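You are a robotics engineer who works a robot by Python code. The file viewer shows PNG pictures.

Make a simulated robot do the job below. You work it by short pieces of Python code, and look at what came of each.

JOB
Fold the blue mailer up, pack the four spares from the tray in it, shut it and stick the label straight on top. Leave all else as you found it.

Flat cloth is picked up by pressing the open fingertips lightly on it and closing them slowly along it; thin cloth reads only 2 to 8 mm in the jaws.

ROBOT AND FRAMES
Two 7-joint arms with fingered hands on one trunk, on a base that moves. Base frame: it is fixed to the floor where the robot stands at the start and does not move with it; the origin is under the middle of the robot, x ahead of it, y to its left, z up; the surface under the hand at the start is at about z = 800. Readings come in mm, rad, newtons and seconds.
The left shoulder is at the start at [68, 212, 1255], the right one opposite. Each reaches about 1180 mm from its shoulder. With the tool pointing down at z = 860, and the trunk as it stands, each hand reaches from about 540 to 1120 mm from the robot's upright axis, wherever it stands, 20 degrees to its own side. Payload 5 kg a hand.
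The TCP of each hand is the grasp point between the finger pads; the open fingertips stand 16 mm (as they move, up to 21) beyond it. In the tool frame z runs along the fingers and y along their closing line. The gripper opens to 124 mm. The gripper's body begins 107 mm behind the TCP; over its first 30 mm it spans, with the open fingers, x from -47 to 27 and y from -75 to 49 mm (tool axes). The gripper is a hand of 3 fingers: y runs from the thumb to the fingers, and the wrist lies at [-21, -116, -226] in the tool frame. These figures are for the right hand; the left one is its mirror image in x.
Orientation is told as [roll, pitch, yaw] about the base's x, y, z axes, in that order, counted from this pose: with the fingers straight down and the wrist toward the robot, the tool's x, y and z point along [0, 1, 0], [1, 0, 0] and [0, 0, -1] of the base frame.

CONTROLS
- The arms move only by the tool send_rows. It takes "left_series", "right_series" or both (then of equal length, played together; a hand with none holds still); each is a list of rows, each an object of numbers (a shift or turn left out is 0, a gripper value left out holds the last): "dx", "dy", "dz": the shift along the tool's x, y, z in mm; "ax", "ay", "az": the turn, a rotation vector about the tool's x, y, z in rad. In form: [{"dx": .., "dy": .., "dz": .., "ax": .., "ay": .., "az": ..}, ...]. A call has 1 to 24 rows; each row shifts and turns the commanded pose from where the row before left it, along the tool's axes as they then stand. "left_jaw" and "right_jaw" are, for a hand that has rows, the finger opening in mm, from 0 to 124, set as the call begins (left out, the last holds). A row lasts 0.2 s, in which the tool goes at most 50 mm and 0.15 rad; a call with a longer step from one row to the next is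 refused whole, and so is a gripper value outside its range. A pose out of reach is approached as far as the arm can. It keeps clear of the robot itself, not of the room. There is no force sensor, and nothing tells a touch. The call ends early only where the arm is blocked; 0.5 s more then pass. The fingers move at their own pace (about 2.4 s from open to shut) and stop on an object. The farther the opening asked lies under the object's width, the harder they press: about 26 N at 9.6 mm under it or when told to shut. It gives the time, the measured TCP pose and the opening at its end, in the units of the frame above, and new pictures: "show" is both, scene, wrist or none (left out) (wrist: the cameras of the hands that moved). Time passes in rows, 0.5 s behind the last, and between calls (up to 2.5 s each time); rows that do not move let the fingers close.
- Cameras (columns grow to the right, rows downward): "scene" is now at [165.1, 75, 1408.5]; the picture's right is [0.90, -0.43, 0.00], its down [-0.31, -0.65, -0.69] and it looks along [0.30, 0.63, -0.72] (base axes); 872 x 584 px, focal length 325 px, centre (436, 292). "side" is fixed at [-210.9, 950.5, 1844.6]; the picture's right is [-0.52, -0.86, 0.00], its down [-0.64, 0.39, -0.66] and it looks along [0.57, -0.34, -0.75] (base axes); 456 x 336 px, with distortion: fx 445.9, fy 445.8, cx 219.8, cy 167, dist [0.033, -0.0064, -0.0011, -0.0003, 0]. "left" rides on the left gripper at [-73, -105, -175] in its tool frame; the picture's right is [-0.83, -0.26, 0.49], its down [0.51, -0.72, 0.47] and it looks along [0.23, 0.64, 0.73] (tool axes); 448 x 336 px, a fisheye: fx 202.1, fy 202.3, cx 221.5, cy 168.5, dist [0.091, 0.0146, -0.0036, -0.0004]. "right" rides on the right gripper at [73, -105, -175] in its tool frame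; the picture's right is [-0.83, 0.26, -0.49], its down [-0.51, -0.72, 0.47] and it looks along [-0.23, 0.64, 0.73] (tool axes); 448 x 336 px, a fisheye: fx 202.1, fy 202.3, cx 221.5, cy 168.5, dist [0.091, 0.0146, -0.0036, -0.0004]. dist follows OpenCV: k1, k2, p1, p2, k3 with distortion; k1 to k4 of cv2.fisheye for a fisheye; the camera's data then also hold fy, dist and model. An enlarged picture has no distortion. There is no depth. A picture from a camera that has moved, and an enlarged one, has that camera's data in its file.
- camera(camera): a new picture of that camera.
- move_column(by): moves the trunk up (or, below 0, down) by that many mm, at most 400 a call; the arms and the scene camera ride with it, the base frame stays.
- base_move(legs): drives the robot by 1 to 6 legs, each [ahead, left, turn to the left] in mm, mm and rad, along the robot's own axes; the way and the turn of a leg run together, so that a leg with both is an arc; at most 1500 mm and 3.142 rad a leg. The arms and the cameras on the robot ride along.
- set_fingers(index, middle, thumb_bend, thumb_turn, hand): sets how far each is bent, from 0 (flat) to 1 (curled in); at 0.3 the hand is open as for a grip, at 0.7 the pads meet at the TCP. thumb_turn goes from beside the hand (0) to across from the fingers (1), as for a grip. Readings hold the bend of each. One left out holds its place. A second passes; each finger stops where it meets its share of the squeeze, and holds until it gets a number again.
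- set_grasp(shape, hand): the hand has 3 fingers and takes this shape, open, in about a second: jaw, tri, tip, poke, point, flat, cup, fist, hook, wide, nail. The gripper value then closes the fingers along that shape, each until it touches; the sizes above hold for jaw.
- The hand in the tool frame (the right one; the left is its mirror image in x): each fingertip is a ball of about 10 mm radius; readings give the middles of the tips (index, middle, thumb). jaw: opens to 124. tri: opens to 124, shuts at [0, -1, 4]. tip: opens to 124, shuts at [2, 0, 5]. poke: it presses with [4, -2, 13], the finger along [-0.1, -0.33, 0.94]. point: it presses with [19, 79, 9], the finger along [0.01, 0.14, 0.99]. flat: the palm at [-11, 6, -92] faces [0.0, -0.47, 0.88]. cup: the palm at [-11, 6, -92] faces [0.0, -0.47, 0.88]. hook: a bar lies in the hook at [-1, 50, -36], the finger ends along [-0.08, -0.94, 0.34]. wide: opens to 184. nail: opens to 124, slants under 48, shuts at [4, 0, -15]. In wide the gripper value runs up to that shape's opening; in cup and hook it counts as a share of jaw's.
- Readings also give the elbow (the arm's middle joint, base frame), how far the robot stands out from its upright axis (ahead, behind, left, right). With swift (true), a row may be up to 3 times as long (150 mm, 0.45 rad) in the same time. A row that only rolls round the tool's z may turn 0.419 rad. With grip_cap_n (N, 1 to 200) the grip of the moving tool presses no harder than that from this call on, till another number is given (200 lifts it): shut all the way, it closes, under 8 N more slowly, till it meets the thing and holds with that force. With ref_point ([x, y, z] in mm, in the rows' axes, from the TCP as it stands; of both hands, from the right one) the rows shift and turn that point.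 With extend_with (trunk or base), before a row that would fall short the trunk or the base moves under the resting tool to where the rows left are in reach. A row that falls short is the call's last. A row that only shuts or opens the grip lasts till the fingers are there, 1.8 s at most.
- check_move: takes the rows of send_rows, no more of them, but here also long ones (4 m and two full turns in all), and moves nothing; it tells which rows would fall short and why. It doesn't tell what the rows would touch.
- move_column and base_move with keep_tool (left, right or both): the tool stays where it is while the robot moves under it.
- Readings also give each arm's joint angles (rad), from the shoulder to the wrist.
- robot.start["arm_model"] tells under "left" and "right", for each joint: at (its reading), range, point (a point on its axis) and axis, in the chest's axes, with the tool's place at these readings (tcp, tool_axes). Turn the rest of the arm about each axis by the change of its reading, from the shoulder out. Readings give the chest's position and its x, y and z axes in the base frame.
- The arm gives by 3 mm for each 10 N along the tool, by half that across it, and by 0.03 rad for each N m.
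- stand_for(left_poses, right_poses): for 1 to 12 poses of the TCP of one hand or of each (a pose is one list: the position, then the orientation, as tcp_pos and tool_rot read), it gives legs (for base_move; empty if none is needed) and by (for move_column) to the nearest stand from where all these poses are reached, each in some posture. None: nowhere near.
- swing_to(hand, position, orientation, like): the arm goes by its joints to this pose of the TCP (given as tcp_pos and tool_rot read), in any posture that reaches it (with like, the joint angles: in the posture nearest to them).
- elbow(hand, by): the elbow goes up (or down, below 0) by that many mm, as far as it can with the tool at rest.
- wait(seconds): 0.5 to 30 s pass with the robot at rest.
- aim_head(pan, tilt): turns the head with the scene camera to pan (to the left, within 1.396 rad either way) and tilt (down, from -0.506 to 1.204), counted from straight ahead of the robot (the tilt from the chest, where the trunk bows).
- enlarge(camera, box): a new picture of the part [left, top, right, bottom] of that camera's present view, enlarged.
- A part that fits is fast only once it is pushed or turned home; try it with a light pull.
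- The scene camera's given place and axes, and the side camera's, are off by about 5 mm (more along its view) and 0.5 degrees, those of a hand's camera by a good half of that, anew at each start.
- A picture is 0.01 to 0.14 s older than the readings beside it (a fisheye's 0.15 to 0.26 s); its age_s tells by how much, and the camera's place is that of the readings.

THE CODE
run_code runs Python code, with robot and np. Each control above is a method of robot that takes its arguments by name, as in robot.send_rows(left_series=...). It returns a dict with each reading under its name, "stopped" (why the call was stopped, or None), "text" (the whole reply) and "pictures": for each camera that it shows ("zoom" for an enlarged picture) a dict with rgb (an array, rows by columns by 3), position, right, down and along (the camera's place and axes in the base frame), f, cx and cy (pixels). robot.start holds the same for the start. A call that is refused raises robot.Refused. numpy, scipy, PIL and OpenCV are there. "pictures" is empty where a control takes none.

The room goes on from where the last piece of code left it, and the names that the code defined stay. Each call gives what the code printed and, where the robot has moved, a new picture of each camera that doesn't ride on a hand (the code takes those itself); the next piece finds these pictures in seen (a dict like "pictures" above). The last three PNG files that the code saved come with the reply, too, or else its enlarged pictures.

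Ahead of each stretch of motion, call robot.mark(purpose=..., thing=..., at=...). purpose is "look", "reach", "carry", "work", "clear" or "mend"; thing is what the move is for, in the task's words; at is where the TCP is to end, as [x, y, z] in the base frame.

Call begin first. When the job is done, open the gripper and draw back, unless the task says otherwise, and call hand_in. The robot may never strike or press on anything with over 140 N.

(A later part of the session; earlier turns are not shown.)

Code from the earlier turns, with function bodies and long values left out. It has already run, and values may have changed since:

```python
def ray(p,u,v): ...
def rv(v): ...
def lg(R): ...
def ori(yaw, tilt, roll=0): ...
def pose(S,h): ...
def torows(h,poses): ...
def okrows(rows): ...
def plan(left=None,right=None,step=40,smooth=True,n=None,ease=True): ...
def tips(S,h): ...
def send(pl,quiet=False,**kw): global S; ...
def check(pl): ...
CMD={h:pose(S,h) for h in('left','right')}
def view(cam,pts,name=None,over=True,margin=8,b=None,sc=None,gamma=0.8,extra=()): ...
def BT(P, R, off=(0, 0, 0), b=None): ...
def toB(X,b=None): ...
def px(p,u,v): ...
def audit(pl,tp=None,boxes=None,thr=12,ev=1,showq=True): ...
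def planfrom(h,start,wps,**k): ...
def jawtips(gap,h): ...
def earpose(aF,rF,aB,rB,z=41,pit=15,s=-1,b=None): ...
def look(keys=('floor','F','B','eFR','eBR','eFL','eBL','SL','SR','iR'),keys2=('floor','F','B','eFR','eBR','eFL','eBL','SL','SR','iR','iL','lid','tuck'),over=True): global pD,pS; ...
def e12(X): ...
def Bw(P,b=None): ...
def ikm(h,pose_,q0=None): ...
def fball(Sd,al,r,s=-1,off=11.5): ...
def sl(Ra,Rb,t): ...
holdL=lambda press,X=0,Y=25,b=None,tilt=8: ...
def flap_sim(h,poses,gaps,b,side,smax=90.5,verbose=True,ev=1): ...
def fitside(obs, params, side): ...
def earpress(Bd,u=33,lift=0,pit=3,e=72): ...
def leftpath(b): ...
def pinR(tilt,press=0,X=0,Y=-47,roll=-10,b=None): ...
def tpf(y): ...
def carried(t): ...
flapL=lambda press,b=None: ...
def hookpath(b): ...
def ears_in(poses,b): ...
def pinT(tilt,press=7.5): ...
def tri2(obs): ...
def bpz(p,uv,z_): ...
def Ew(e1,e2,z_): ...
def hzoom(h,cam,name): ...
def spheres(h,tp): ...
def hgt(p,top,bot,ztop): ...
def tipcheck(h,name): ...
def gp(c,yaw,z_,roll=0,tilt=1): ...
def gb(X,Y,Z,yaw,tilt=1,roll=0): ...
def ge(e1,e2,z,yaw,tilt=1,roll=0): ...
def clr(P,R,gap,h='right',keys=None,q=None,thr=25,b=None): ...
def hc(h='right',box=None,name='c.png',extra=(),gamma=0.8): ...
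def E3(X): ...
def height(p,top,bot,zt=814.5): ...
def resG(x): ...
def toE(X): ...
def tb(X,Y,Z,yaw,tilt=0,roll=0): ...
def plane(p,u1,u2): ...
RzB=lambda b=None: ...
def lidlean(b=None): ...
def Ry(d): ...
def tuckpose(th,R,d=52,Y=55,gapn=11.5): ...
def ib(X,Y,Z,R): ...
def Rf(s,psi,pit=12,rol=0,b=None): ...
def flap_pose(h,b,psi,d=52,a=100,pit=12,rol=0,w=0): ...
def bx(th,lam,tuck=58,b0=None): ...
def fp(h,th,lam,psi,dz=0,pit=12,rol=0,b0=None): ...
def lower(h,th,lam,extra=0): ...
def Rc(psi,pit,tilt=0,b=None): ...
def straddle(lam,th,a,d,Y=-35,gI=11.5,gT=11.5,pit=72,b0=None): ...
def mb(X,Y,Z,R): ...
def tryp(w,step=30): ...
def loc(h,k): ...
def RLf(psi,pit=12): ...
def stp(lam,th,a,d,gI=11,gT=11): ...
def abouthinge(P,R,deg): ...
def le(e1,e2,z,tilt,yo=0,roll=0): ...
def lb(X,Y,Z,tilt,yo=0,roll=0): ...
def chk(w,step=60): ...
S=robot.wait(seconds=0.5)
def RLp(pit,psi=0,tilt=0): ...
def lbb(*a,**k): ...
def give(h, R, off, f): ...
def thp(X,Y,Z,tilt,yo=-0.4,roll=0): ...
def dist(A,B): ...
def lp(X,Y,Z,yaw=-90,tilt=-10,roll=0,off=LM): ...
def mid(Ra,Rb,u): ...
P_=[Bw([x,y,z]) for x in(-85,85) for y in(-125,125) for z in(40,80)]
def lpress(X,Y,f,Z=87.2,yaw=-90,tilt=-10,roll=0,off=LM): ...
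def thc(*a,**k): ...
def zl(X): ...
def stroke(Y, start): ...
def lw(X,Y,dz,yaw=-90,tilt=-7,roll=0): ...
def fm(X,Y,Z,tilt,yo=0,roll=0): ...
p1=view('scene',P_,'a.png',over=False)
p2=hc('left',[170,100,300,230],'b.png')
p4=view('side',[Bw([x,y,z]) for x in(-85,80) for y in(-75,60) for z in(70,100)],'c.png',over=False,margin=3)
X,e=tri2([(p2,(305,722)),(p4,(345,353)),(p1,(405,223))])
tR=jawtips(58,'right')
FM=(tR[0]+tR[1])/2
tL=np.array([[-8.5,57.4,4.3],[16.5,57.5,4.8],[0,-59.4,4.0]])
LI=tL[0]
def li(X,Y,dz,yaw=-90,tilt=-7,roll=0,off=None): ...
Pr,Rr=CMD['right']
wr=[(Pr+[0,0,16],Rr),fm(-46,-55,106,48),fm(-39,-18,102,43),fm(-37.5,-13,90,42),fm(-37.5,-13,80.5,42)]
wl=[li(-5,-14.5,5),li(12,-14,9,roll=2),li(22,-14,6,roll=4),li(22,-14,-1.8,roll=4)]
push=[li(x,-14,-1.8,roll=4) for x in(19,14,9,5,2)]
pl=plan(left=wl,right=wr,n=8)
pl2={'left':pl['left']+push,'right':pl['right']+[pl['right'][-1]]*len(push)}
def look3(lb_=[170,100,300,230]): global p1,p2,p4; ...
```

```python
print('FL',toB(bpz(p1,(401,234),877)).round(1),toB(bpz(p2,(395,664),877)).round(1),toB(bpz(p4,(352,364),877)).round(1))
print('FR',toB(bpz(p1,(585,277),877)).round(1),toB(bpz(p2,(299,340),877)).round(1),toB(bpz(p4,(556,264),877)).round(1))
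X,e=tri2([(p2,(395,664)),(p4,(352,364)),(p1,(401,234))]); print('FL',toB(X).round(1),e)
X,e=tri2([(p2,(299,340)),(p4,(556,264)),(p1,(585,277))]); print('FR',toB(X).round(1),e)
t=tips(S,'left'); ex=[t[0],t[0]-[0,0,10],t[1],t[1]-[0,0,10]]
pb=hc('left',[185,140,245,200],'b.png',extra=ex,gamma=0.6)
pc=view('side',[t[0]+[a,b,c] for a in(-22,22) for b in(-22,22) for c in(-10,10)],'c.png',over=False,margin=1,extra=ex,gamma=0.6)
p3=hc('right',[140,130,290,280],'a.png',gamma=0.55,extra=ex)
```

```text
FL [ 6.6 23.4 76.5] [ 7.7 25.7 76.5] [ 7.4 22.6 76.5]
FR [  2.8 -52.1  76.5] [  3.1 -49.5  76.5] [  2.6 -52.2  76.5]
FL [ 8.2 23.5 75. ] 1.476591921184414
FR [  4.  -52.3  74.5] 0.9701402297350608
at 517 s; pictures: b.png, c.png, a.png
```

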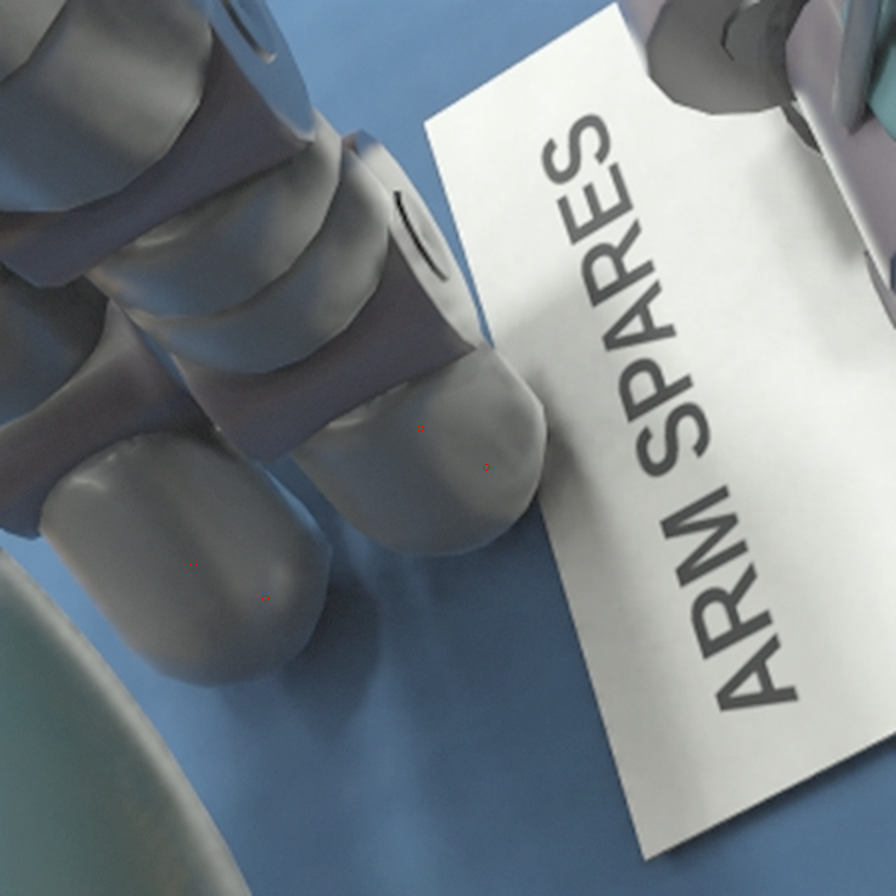

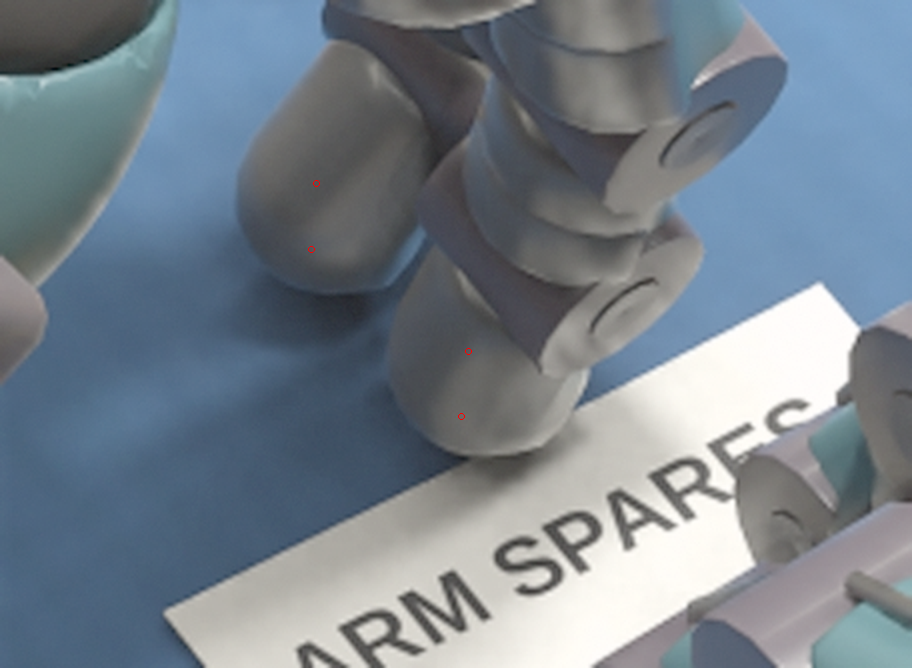

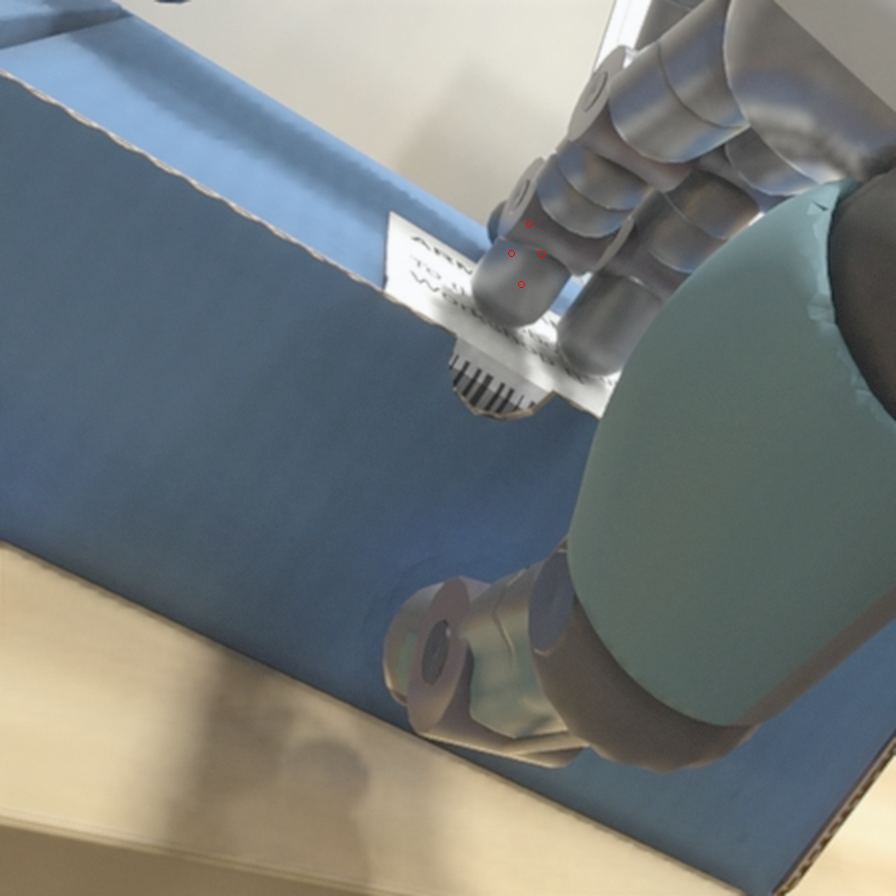

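```python
pR=[fm(-37,-13,80,42),fm(-36,-13,79,42)]; pL=[CMD['left']]+[li(x,-14,-1.8,roll=4) for x in(0.5,-2,-4.5,-6)]; pR+=[pR[-1]]*(len(pL)-2)
robot.mark(purpose='mend',thing='label',at=pL[-1][0].round().tolist())
send({'left':pL,'right':pR})
print(toB(tips(S,'left')).round(1),toB(tips(S,'right')).round(1)); look3()
```

```text
left P [390.7 519.5 898.5] err [ 0.4 -1.1  1.2] [-0.3 -0.2  0.3] gap 95.1 bend [0.4, 0.39, 0.39, 0.99] elb [43.2, 873.2, 1229.2] 
   tips [[385.0, 463.9, 885.5], [412.1, 464.3, 888.9], [386.0, 578.8, 901.4]] tool [[-11.0, 56.0, 5.6], [16.2, 57.6, 4.5], [0.0, -59.4, 4.0]] 
   q [1.435, 0.546, -1.597, 1.569, 1.656, -0.956, -0.927]
right P [322.5 463.8 862.1] err [-0.7  0.3  5.3] [-0.3 -1.  -0.1] gap 58.0 bend [0.51, 0.51, 0.52, 1.0] elb [-139.5, 48.1, 893.6] 
   tips [[354.2, 475.2, 885.4], [354.9, 451.1, 885.2], [296.3, 460.5, 831.8]] tool [[9.1, 39.6, 5.0], [-15.0, 38.7, 4.6], [-1.3, -40.0, 4.2]] 
   q [0.077, 0.227, -0.674, 2.0, 2.021, 1.03, -1.93]
[[ -7.1 -12.5  85. ]
 [ 19.9 -14.1  88.4]
 [  1.8 102.  100.9]] [[-37.1   0.9  84.9]
 [-38.1 -23.2  84.7]
 [-95.9  -9.7  31.3]]
at 519 s; pictures: scene, side, a.png, b.png, c.png
```

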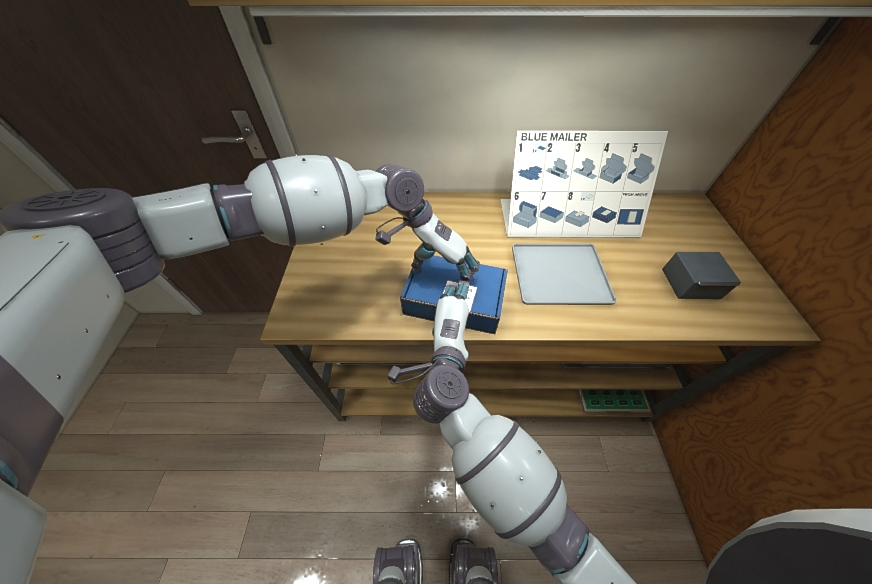

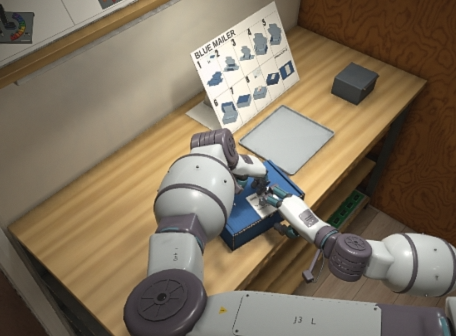

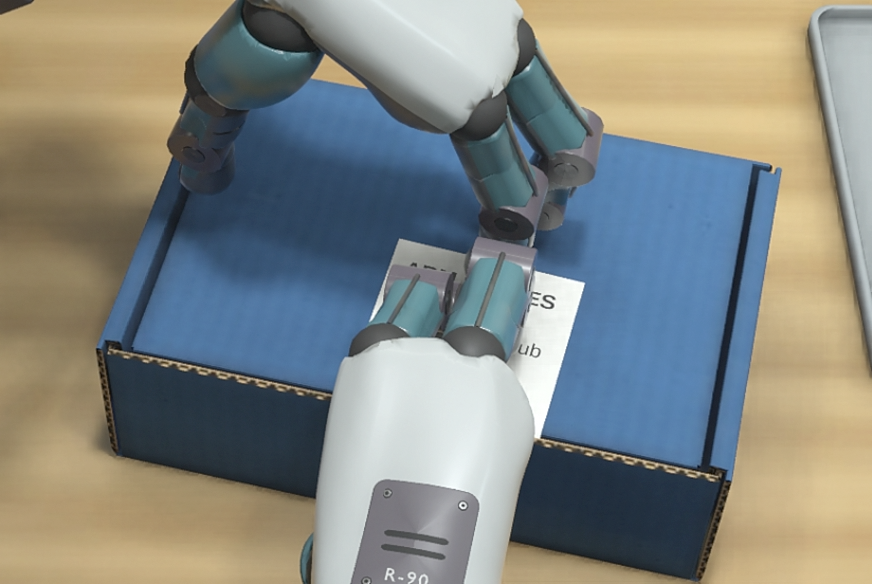

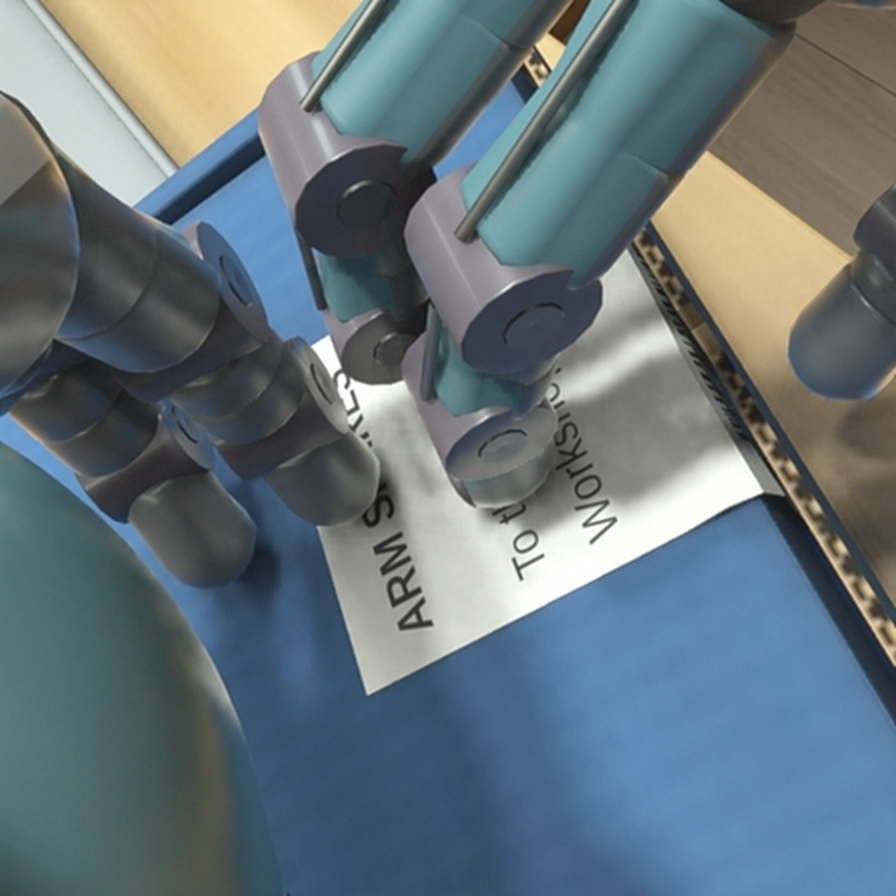

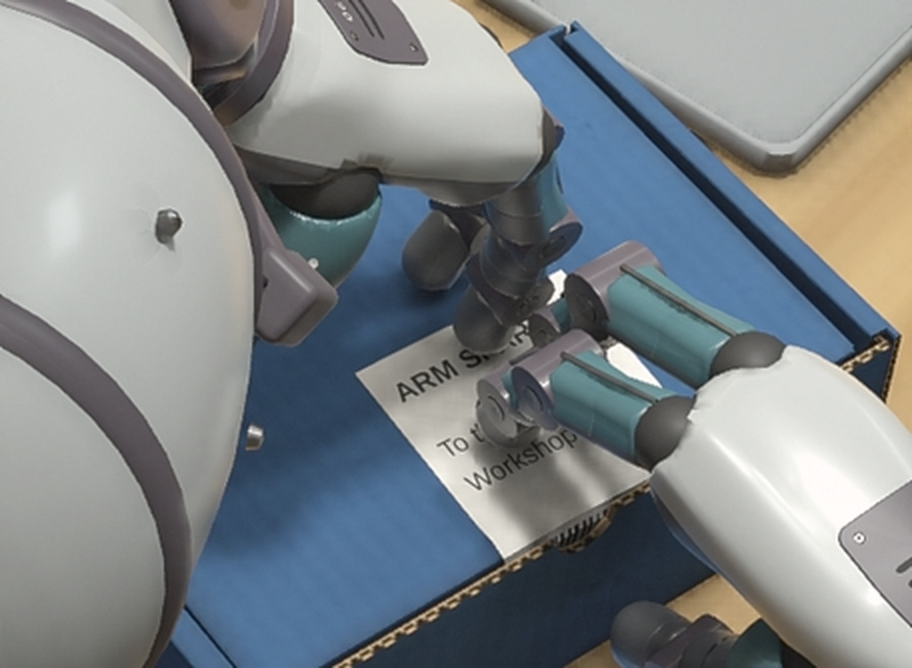

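```python
pr=hc('right',[190,140,280,230],'a.png',gamma=0.55)
pl_=hc('left',[195,125,265,195],'b.png',gamma=0.6)
pc=view('side',[tips(S,'right')[0]+[a,b,c] for a in(-22,22) for b in(-22,22) for c in(-10,25)],'c.png',over=False,margin=1,gamma=0.6)
print(S['right_fingertips'],S['left_fingertips'])
```

```text
[[9.1, 39.6, 5.0], [-15.0, 38.7, 4.6], [-1.3, -40.0, 4.2]] [[-11.0, 56.0, 5.6], [16.2, 57.6, 4.5], [0.0, -59.4, 4.0]]
at 519 s; pictures: a.png, b.png, c.png
```

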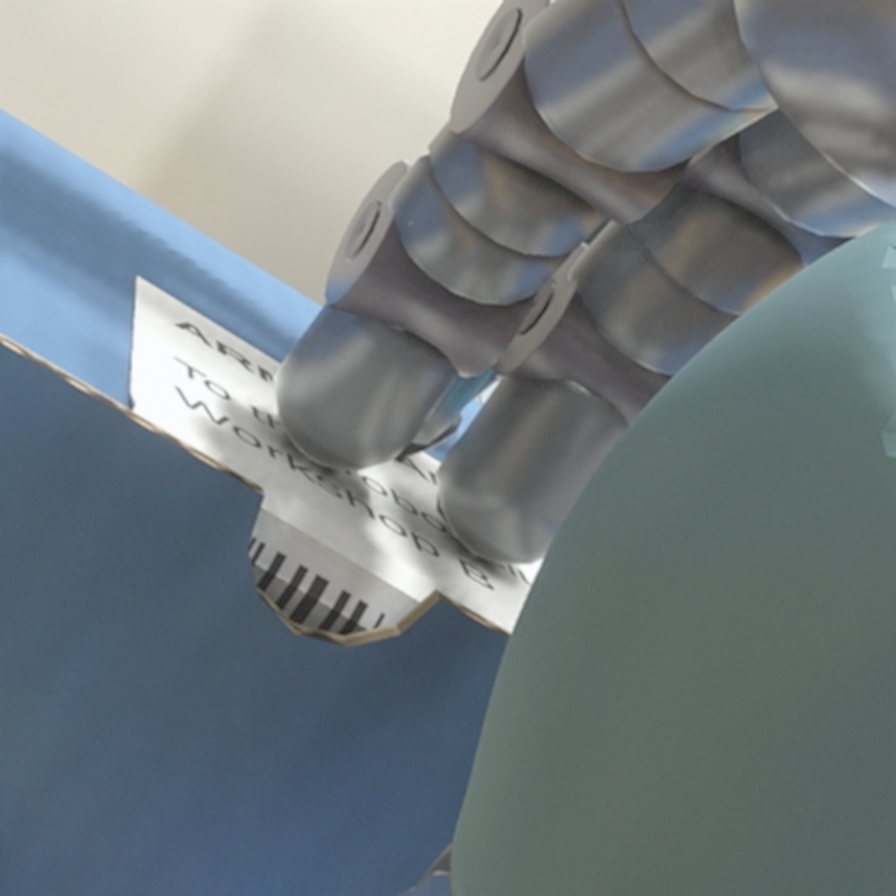

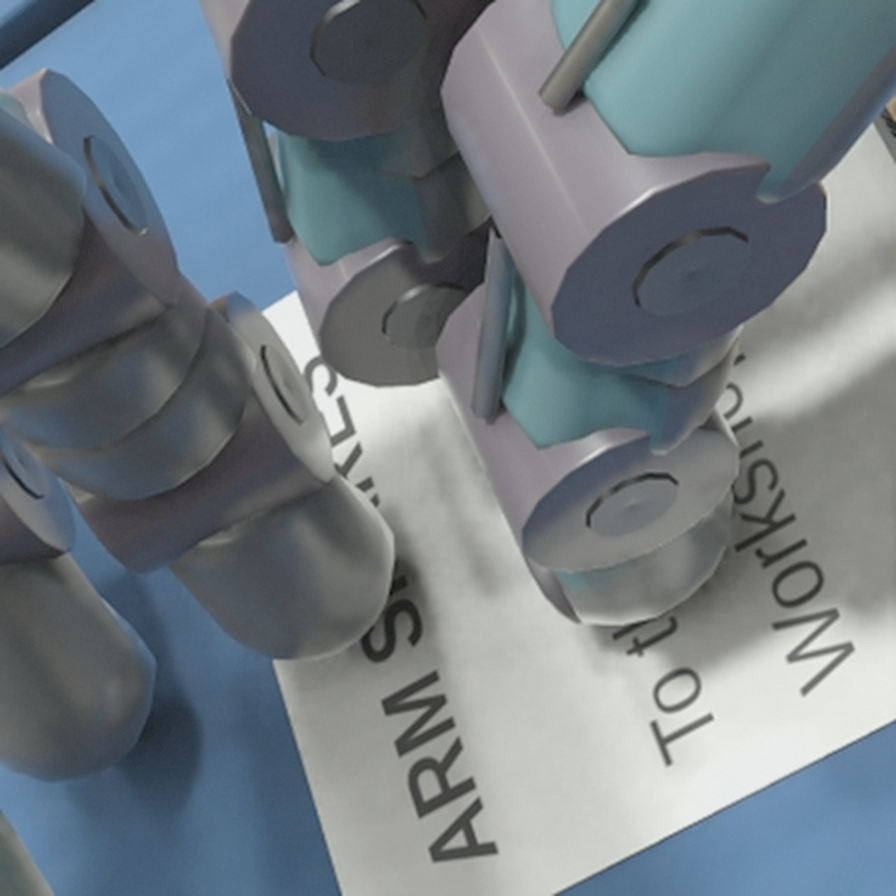

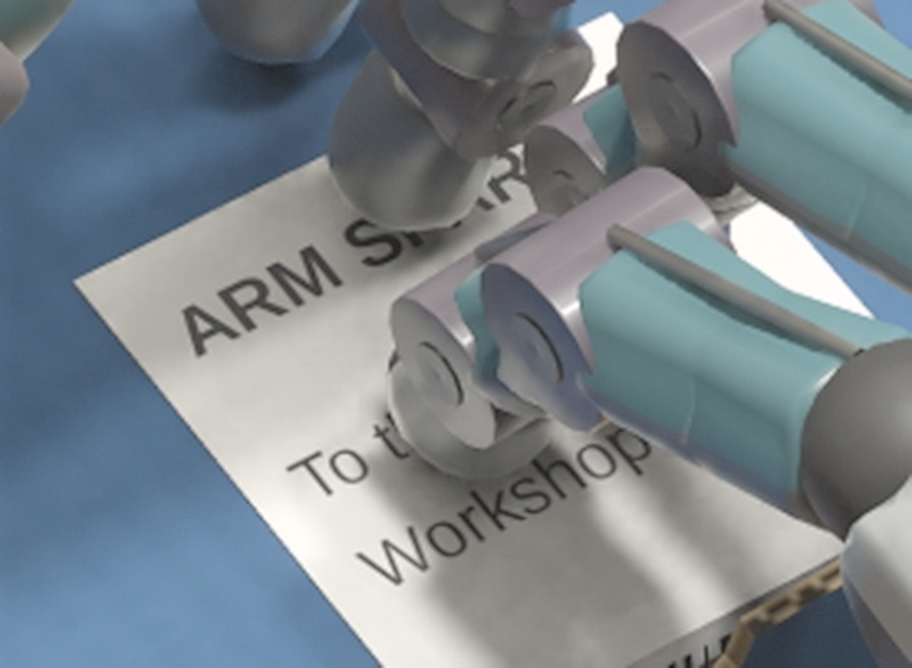

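```python
Pr_,Rr_=pose(S,'right'); Pl_,Rl_=pose(S,'left')
X,e=tri2([(pl_,(632,505)),(pc,(440,373)),(pr,(366,230))]); print('R DIP',toB(X).round(1),((X-Pr_)@Rr_).round(1),e)
X,e=tri2([(pl_,(692,272)),(pc,(540,345)),(pr,(499,44))]); print('R PIP',toB(X).round(1),((X-Pr_)@Rr_).round(1),e)
X,e=tri2([(pl_,(283,383)),(pc,(527,106))]); print('L DIP',toB(X).round(1),((X-Pl_)@Rl_).round(1),e)
def planeX(p,uv,P,R,x):
    o,d=ray(p,*px(p,*uv)); o=(o-P)@R; d=d@R; return o+d*(x-o[0])/d[0]
print('R DIP',planeX(pr,(366,230),Pr_,Rr_,20).round(1),'ball',planeX(pr,(355,395),Pr_,Rr_,9).round(1),'PIP',planeX(pr,(499,44),Pr_,Rr_,21).round(1))
print('L DIP',planeX(pl_,(283,383),Pl_,Rl_,-21).round(1),'ball',planeX(pl_,(297,565),Pl_,Rl_,-10).round(1))
t=tips(S,'left')[0]
for uv in((399,458),(458,420)):
    o,d=ray(pr,*px(pr,*uv)); ob=toB(o); db=d@RzB(); X=ob+db*(toB(t)[0]-ob[0])/db[0]; print('nail',X.round(1),'ball',toB(t).round(1))
```

```text
R DIP [-45.3  12.4 101.3] [ 20.5  44.8 -12.7] 1.617421440446325
R PIP [-63.   15.4 127.4] [ 23.3  49.7 -43.8] 1.9690469609238248
L DIP [-20.9 -20.4 101.2] [-23.3  61.7 -12.6] 0.9561239444165602
R DIP [20.  49.3 -6.7] ball [ 9.  38.4  8.5] PIP [ 21.   61.1 -32.9]
L DIP [-21.   70.6  -2.7] ball [-10.  66.  16.]
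nail [ -7.1 -18.3  72.8] ball [ -7.1 -12.5  85. ]
nail [ -7.1 -22.5  81.9] ball [ -7.1 -12.5  85. ]
at 519 s; pictures: none, as the robot has not moved
```

```python
Pl,Rl=CMD['left']
wl=[(Pl+[0,0,11],Rl),li(10,25,14),li(20,56,7),li(20,56,-1),li(20,56,-7.5)]
pL=planfrom('left',CMD['left'],wl,n=7)
dr=[fm(-36+x,-13,79.3+0.015*x,42-0.8*x) for x in(2,6,11,16,20,22)]
pl={'left':pL+[pL[-1]]*len(dr),'right':[CMD['right']]*len(pL)+dr}
audit(pl,{'left':tL,'right':tR},thr=-30); print(okrows(torows('right',pl['right'])))
print([toB(tR[2]@R.T+P).round().tolist() for P,R in dr]); check(pl)
```

```text
0 hands 12 index/middle
1 hands 18 index/middle
2 hands 30 index/index
10 hands 39 index/index
11 hands 34 index/index
12 hands 32 index/index
left q end [ 1.43  0.55 -1.56  1.39  1.79 -1.07 -1.12] min margin 0.92 j 6 elb [  38.  876. 1230.]
right q end [ 0.18  0.18 -0.59  2.07  2.49  1.24 -2.27] min margin 0.38 j 5 elb [-101.   85.  891.]
True
[[-96.0, -9.0, 30.0], [-94.0, -9.0, 33.0], [-92.0, -9.0, 38.0], [-90.0, -9.0, 43.0], [-88.0, -9.0, 47.0], [-87.0, -9.0, 49.0]]
13 rows: every row is in reach
left fingertips at the last pose, as now bent (base frame): [[406.0, 535.0, 879.0], [433.0, 536.0, 879.0], [408.0, 651.0, 894.0]]
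right fingertips at the last pose, as now bent (base frame): [[377.0, 476.0, 880.0], [379.0, 452.0, 880.0], [306.0, 461.0, 848.0]]
at 519 s; pictures: scene, side
```

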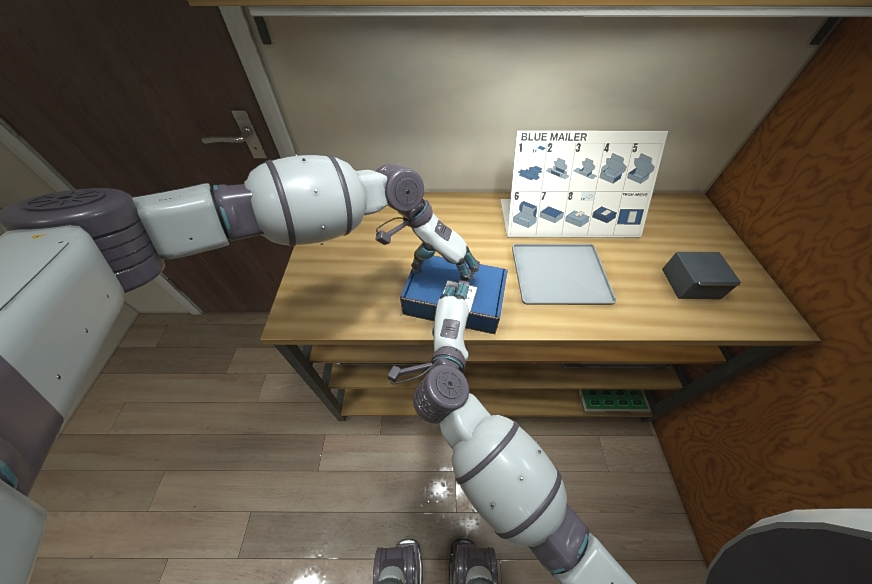

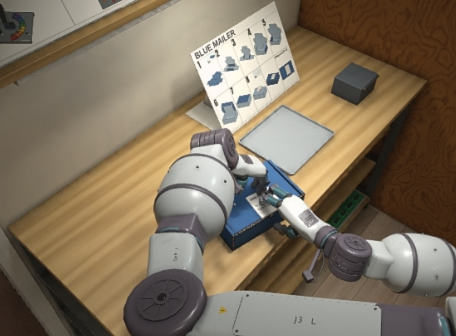

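```python
dr=[fm(-36+x,-13,79.3+0.015*x,42-1.08*x) for x in(2,5,9,13,16,18)]
pl={'left':pL+[pL[-1]]*len(dr),'right':[CMD['right']]*len(pL)+dr}
robot.mark(purpose='mend',thing='label',at=dr[-1][0].round().tolist())
send(pl)
print(toB(tips(S,'left')).round(1),toB(tips(S,'right')).round(1)); look3([170,60,320,210])
```

```text
left P [411.7 590.3 897.6] err [-0.4 -2.   6.1] [-1.3 -0.9  0.1] gap 95.6 bend [0.39, 0.4, 0.39, 0.99] elb [37.1, 880.4, 1228.8] 
   tips [[408.0, 532.2, 887.1], [431.8, 535.4, 887.2], [407.3, 649.6, 899.5]] tool [[-8.2, 58.4, 4.5], [15.7, 57.0, 5.3], [0.0, -59.4, 4.0]] 
   q [1.424, 0.562, -1.557, 1.4, 1.808, -1.059, -1.133]
right P [333.  464.  875.9] err [-2.5 -0.4  6.5] [-0.3 -1.2 -0.1] gap 55.9 bend [0.51, 0.54, 0.52, 1.0] elb [-81.1, 76.9, 893.2] 
   tips [[370.6, 475.7, 887.2], [368.5, 449.7, 887.0], [298.3, 460.2, 855.9]] tool [[9.1, 39.6, 5.0], [-16.7, 36.0, 3.8], [-1.3, -40.0, 4.2]] 
   q [0.211, 0.216, -0.634, 2.082, 2.51, 1.309, -2.243]
[[ 20.6  54.   86.6]
 [ 44.5  55.5  86.7]
 [ 28.1 171.2  99. ]] [[-20.7   0.2  86.7]
 [-24.6 -25.6  86.5]
 [-93.9 -10.2  55.4]]
at 522 s; pictures: scene, side, a.png, b.png, c.png
```

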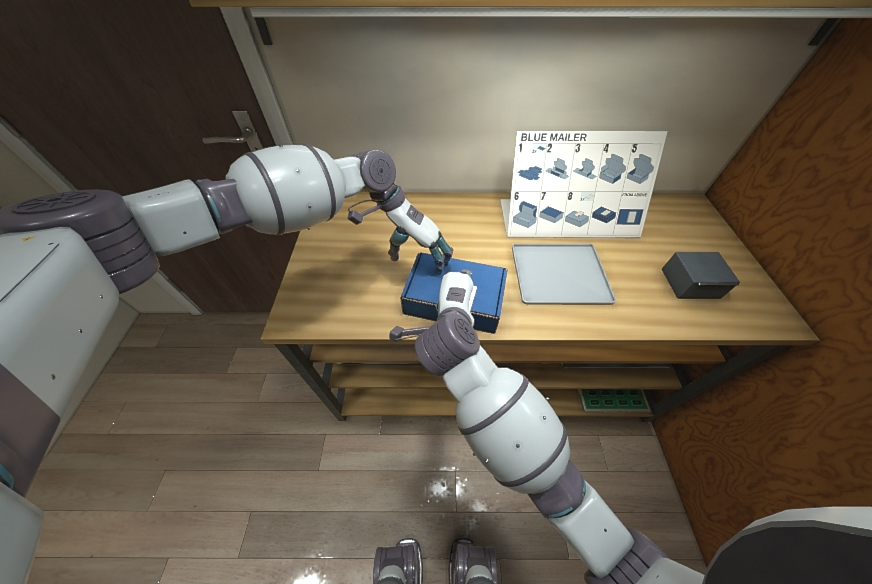

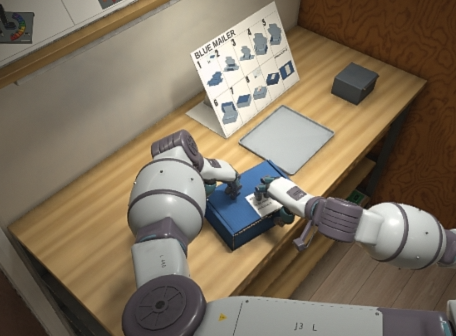

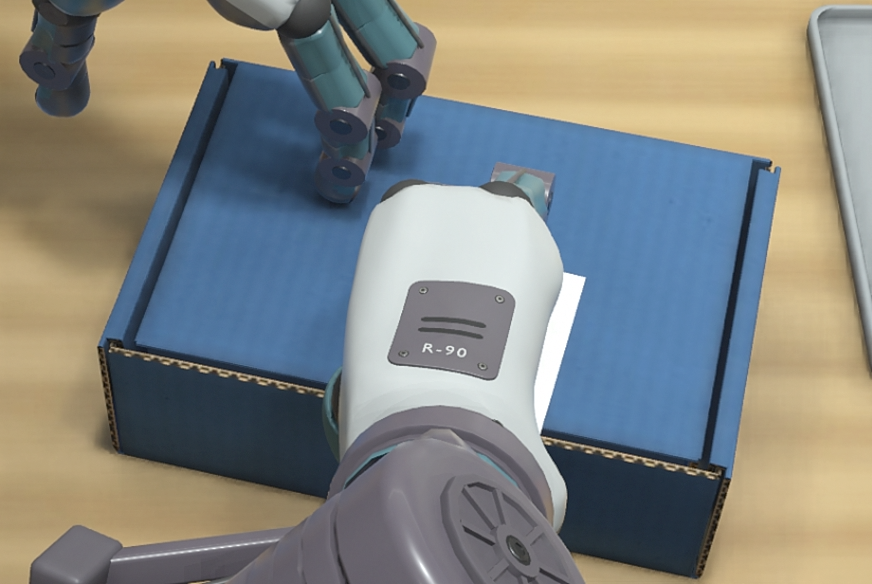

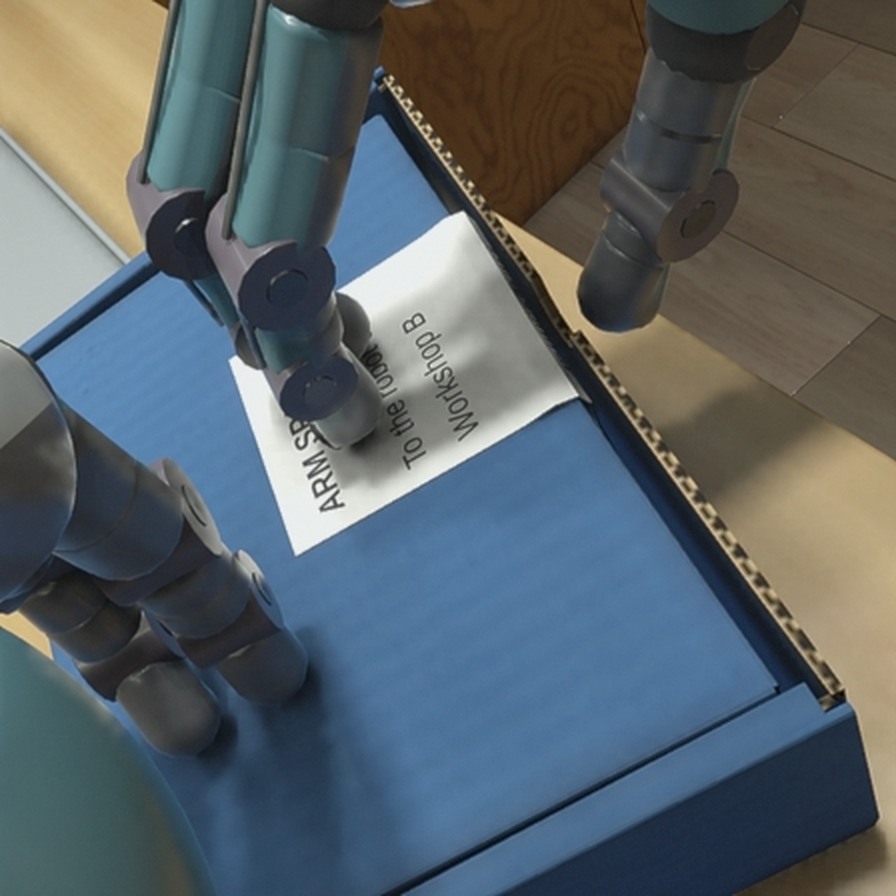

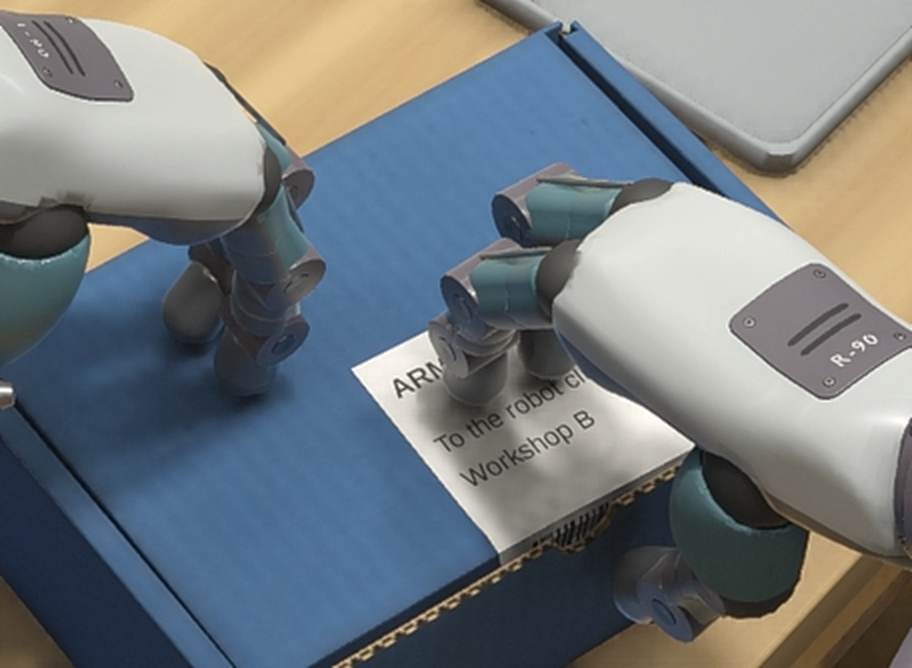

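```python
for n_,uv,z in(('FR',(585,277),876.5),('lidFL',(137,343),875.5),('lidFR',(701,460),875.5),('lidBL',(237,64),878),('lidBR',(754,157),878),('wallL',(110,348),878.5),('wallR',(716,473),878.5),('FLs',(98,346),879),('FRs',(731,480),879),('BLs',(211,61),879),('BRs',(780,168),879)): print(n_,toB(bpz(p1,uv,z)).round(1))
X,e=tri2([(p2,(296,555)),(p4,(352,367))]); print('FL',toB(X).round(1),e)
tR0,tL0=tR.copy(),tL.copy()
tR=jawtips(30,'right'); FM=(tR[0]+tR[1])/2; tL=jawtips(40,'left'); LI=tL[0]
Pl,Rl=CMD['left']; Pr,Rr=CMD['right']
KW=dict(yaw=-30,tilt=-30,roll=5)
wl=[(Pl+[0,0,22],Rl),li(30,25,34,-62,-16,4),li(24,-8,20,-35,-28,5),li(19,-13,6,**KW),li(18,-13,-2.5,**KW)]
wr=[(Pr+[-6,0,18],Rr),fm(-52,-20,108,38),fm(-66,-25,98,55),fm(-66,-25,85.5,60)]
pl=plan(left=wl,right=wr,step=32)
push=[li(x,-13,-2.5,**KW) for x in(14,9,4,-1,-6,-10,-13)]
pl2={'left':pl['left']+push,'right':pl['right']+[pl['right'][-1]]*len(push)}
tp={'left':lambda i:jawtips(max(40,96-10*(i+1)),'left'),'right':lambda i:jawtips(max(30,58-10*(i+1)),'right')}
audit(pl2,tp,thr=6); check(pl2)
for i,(P,R) in enumerate(pl2['left']): print(toB(tp['left'](i)@R.T+P).round().tolist(),toB(tp['right'](i)@pl2['right'][i][1].T+pl2['right'][i][0]).round().tolist())
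```

```text
FR [  2.3 -52.2  76. ]
lidFL [-70.9 111.3  75. ]
lidFR [ -71.8 -108.6   75. ]
lidBL [ 79.6 112.5  77.5]
lidBR [  80.3 -109.7   77.5]
wallL [-77.8 119.9  78. ]
wallR [ -78.2 -114.6   78. ]
FLs [-78.3 124.5  78.5]
FRs [ -80.2 -120.4   78.5]
BLs [ 77.7 123.5  78.5]
BRs [  76.  -120.8   78.5]
FL [ 7.9 22.2 74.1] 0.09858048229741864
0 hands 40 index/index; r F 1 thumb; r lid 3 middle
1 r F 1 thumb
2 r F 0 thumb
3 r F 3 thumb
4 r F 4 thumb
5 r F 6 thumb
10 r F 4 index
11 l lid -0 index; r F 1 index; r lid 3 middle; r tuck 3 middle
12 hands 37 thumb/index; l lid -0 index; r F 1 index; r lid 3 middle; r tuck 3 middle
13 hands 33 thumb/index; l lid -0 index; r F 1 index; r lid 3 middle; r tuck 3 middle
14 hands 30 thumb/index; l lid -0 index; r F 1 index; r lid 3 middle; r tuck 3 middle
15 hands 26 thumb/index; l lid -0 index; r F 1 index; r lid 3 middle; r tuck 3 middle
16 hands 23 thumb/index; l lid -0 index; r F 1 index; r lid 3 middle; r tuck 3 middle
17 hands 20 thumb/index; l lid -0 index; r F 1 index; r lid 3 middle; r tuck 3 middle
18 hands 18 thumb/index; l lid -0 index; r F 1 index; r lid 3 middle; r tuck 3 middle
left q end [ 1.59  0.36 -1.8   1.63  1.23 -1.23  0.59] min margin 0.73 j 2 elb [ 108.  811. 1284.]
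right q end [ 0.08  0.32 -0.79  1.89  1.6   1.07 -1.53] min margin 0.32 j 5 elb [-131.   12.  904.]
19 rows: every row is in reach
left fingertips at the last pose, as now bent (base frame): [[402.0, 455.0, 870.0], [412.0, 477.0, 873.0], [312.0, 501.0, 928.0]]
right fingertips at the last pose, as now bent (base frame): [[333.0, 461.0, 898.0], [333.0, 436.0, 896.0], [294.0, 448.0, 830.0]]
[[21.0, 62.0, 97.0], [45.0, 62.0, 97.0], [29.0, 167.0, 112.0]] [[-26.0, -0.0, 87.0], [-26.0, -24.0, 87.0], [-90.0, -8.0, 63.0]]
[[24.0, 64.0, 107.0], [48.0, 66.0, 107.0], [25.0, 160.0, 123.0]] [[-35.0, 0.0, 96.0], [-35.0, -24.0, 95.0], [-90.0, -8.0, 74.0]]
[[28.0, 57.0, 114.0], [52.0, 61.0, 114.0], [20.0, 142.0, 131.0]] [[-43.0, -1.0, 100.0], [-43.0, -26.0, 99.0], [-89.0, -10.0, 78.0]]
[[30.0, 44.0, 118.0], [53.0, 52.0, 119.0], [15.0, 118.0, 137.0]] [[-47.0, -4.0, 104.0], [-47.0, -28.0, 104.0], [-91.0, -12.0, 79.0]]
[[30.0, 32.0, 121.0], [53.0, 42.0, 122.0], [11.0, 93.0, 139.0]] [[-51.0, -6.0, 107.0], [-51.0, -31.0, 106.0], [-93.0, -15.0, 79.0]]
[[31.0, 23.0, 121.0], [52.0, 35.0, 122.0], [8.0, 76.0, 140.0]] [[-54.0, -8.0, 108.0], [-54.0, -32.0, 108.0], [-94.0, -16.0, 77.0]]
[[31.0, 14.0, 119.0], [51.0, 28.0, 120.0], [3.0, 63.0, 141.0]] [[-58.0, -10.0, 108.0], [-58.0, -34.0, 107.0], [-96.0, -18.0, 74.0]]
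[[30.0, 6.0, 116.0], [48.0, 23.0, 117.0], [-3.0, 51.0, 141.0]] [[-62.0, -11.0, 105.0], [-62.0, -35.0, 105.0], [-97.0, -19.0, 69.0]]
[[28.0, -0.0, 112.0], [44.0, 18.0, 114.0], [-9.0, 40.0, 139.0]] [[-65.0, -12.0, 101.0], [-65.0, -36.0, 101.0], [-98.0, -20.0, 63.0]]
[[24.0, -7.0, 107.0], [38.0, 13.0, 109.0], [-16.0, 28.0, 137.0]] [[-67.0, -12.0, 96.0], [-67.0, -37.0, 96.0], [-97.0, -21.0, 55.0]]
[[20.0, -12.0, 95.0], [32.0, 9.0, 97.0], [-22.0, 19.0, 126.0]] [[-67.0, -12.0, 89.0], [-67.0, -37.0, 89.0], [-95.0, -21.0, 47.0]]
[[19.0, -12.0, 84.0], [30.0, 9.0, 86.0], [-24.0, 19.0, 116.0]] [[-67.0, -12.0, 85.0], [-66.0, -37.0, 85.0], [-94.0, -21.0, 42.0]]
[[15.0, -12.0, 84.0], [26.0, 9.0, 86.0], [-28.0, 19.0, 116.0]] [[-67.0, -12.0, 85.0], [-66.0, -37.0, 85.0], [-94.0, -21.0, 42.0]]
[[10.0, -12.0, 84.0], [21.0, 9.0, 86.0], [-33.0, 19.0, 116.0]] [[-67.0, -12.0, 85.0], [-66.0, -37.0, 85.0], [-94.0, -21.0, 42.0]]
[[5.0, -12.0, 84.0], [16.0, 9.0, 86.0], [-38.0, 19.0, 116.0]] [[-67.0, -12.0, 85.0], [-66.0, -37.0, 85.0], [-94.0, -21.0, 42.0]]
[[-0.0, -12.0, 84.0], [11.0, 9.0, 86.0], [-43.0, 19.0, 116.0]] [[-67.0, -12.0, 85.0], [-66.0, -37.0, 85.0], [-94.0, -21.0, 42.0]]
[[-5.0, -12.0, 84.0], [6.0, 9.0, 86.0], [-48.0, 19.0, 116.0]] [[-67.0, -12.0, 85.0], [-66.0, -37.0, 85.0], [-94.0, -21.0, 42.0]]
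[[-9.0, -12.0, 84.0], [2.0, 9.0, 86.0], [-52.0, 19.0, 116.0]] [[-67.0, -12.0, 85.0], [-66.0, -37.0, 85.0], [-94.0, -21.0, 42.0]]
[[-12.0, -12.0, 84.0], [-1.0, 9.0, 86.0], [-55.0, 19.0, 116.0]] [[-67.0, -12.0, 85.0], [-66.0, -37.0, 85.0], [-94.0, -21.0, 42.0]]
at 522 s; pictures: scene, side
```

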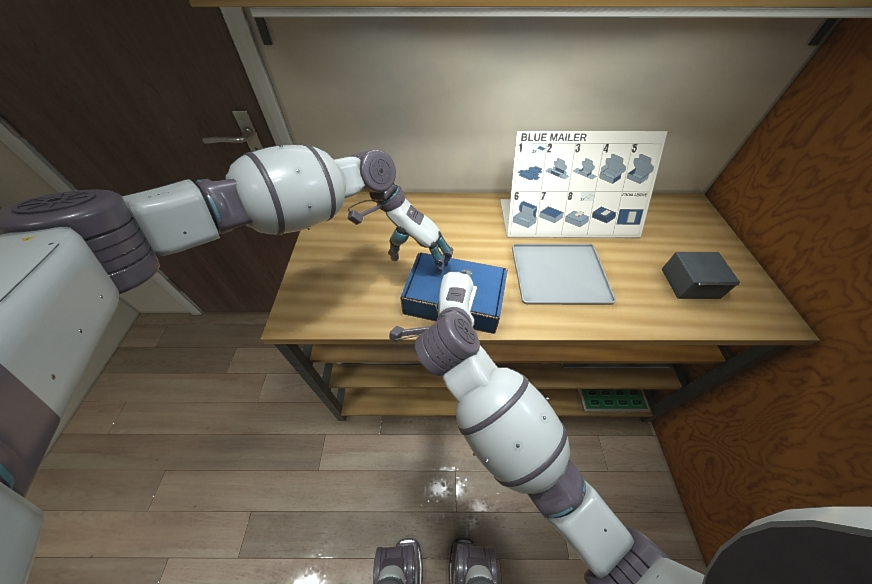

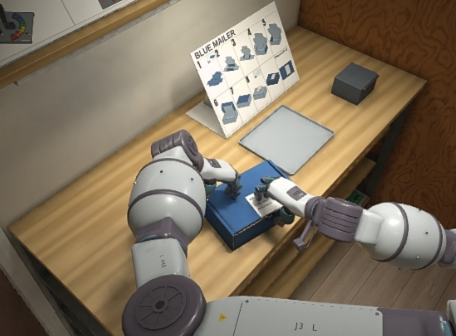

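```python
c=Bw([-2.8,0,0]); 
wr=[(Pr+[-18,0,15],Rr),fm(-60,-20,106,39),fm(-66,-25,98,55),fm(-63,-25,85.5,60)]
pl=plan(left=wl,right=wr,step=32)
pl2={'left':pl['left']+push,'right':pl['right']+[pl['right'][-1]]*len(push)}
print([toB(tp['right'](i)[2]@R.T+P).round().tolist() for i,(P,R) in enumerate(pl['right'])])
robot.mark(purpose='mend',thing='label',at=push[-1][0].round().tolist())
send(pl2,left_jaw=40,right_jaw=30)
print(toB(tips(S,'left')).round(1),toB(tips(S,'right')).round(1)); look3([150,130,330,310])
```

```text
[[-95.0, -8.0, 60.0], [-101.0, -7.0, 70.0], [-100.0, -8.0, 74.0], [-101.0, -11.0, 76.0], [-101.0, -14.0, 76.0], [-101.0, -16.0, 75.0], [-100.0, -18.0, 73.0], [-99.0, -19.0, 68.0], [-98.0, -20.0, 63.0], [-97.0, -21.0, 56.0], [-93.0, -21.0, 47.0], [-91.0, -21.0, 42.0]]
left P [368.6 479.7 907.3] err [ 7.6 -0.8  3.4] [-0.1 -1.6  1. ] gap 42.2 bend [0.54, 0.57, 0.57, 1.0] elb [107.7, 815.3, 1275.3] 
   tips [[391.6, 463.2, 886.4], [397.7, 486.2, 890.7], [341.4, 491.3, 916.7]] tool [[-7.6, 34.0, 5.1], [16.2, 29.5, 5.4], [0.1, -30.6, 5.3]] 
   q [1.573, 0.374, -1.768, 1.648, 1.19, -1.248, 0.614]
right P [308.4 450.8 867. ] err [-4.1  0.   0.5] [-0.2  0.6 -0.1] gap 29.2 bend [0.6, 0.6, 0.61, 1.0] elb [-124.7, 11.4, 903.9] 
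   tips [[324.2, 460.5, 886.2], [326.8, 437.2, 886.1], [298.7, 449.9, 843.0]] tool [[8.5, 24.9, 4.3], [-14.9, 25.2, 5.3], [-0.2, -25.6, 3.8]] 
   q [0.086, 0.328, -0.801, 1.906, 1.614, 1.091, -1.55]
[[ -0.7 -13.8  85.9]
 [  7.    8.8  90.2]
 [-48.8  17.8 116.2]] [[-68.1 -11.7  85.7]
 [-67.1 -35.1  85.6]
 [-94.2 -20.6  42.5]]
at 526 s; pictures: scene, side, a.png, b.png, c.png
```

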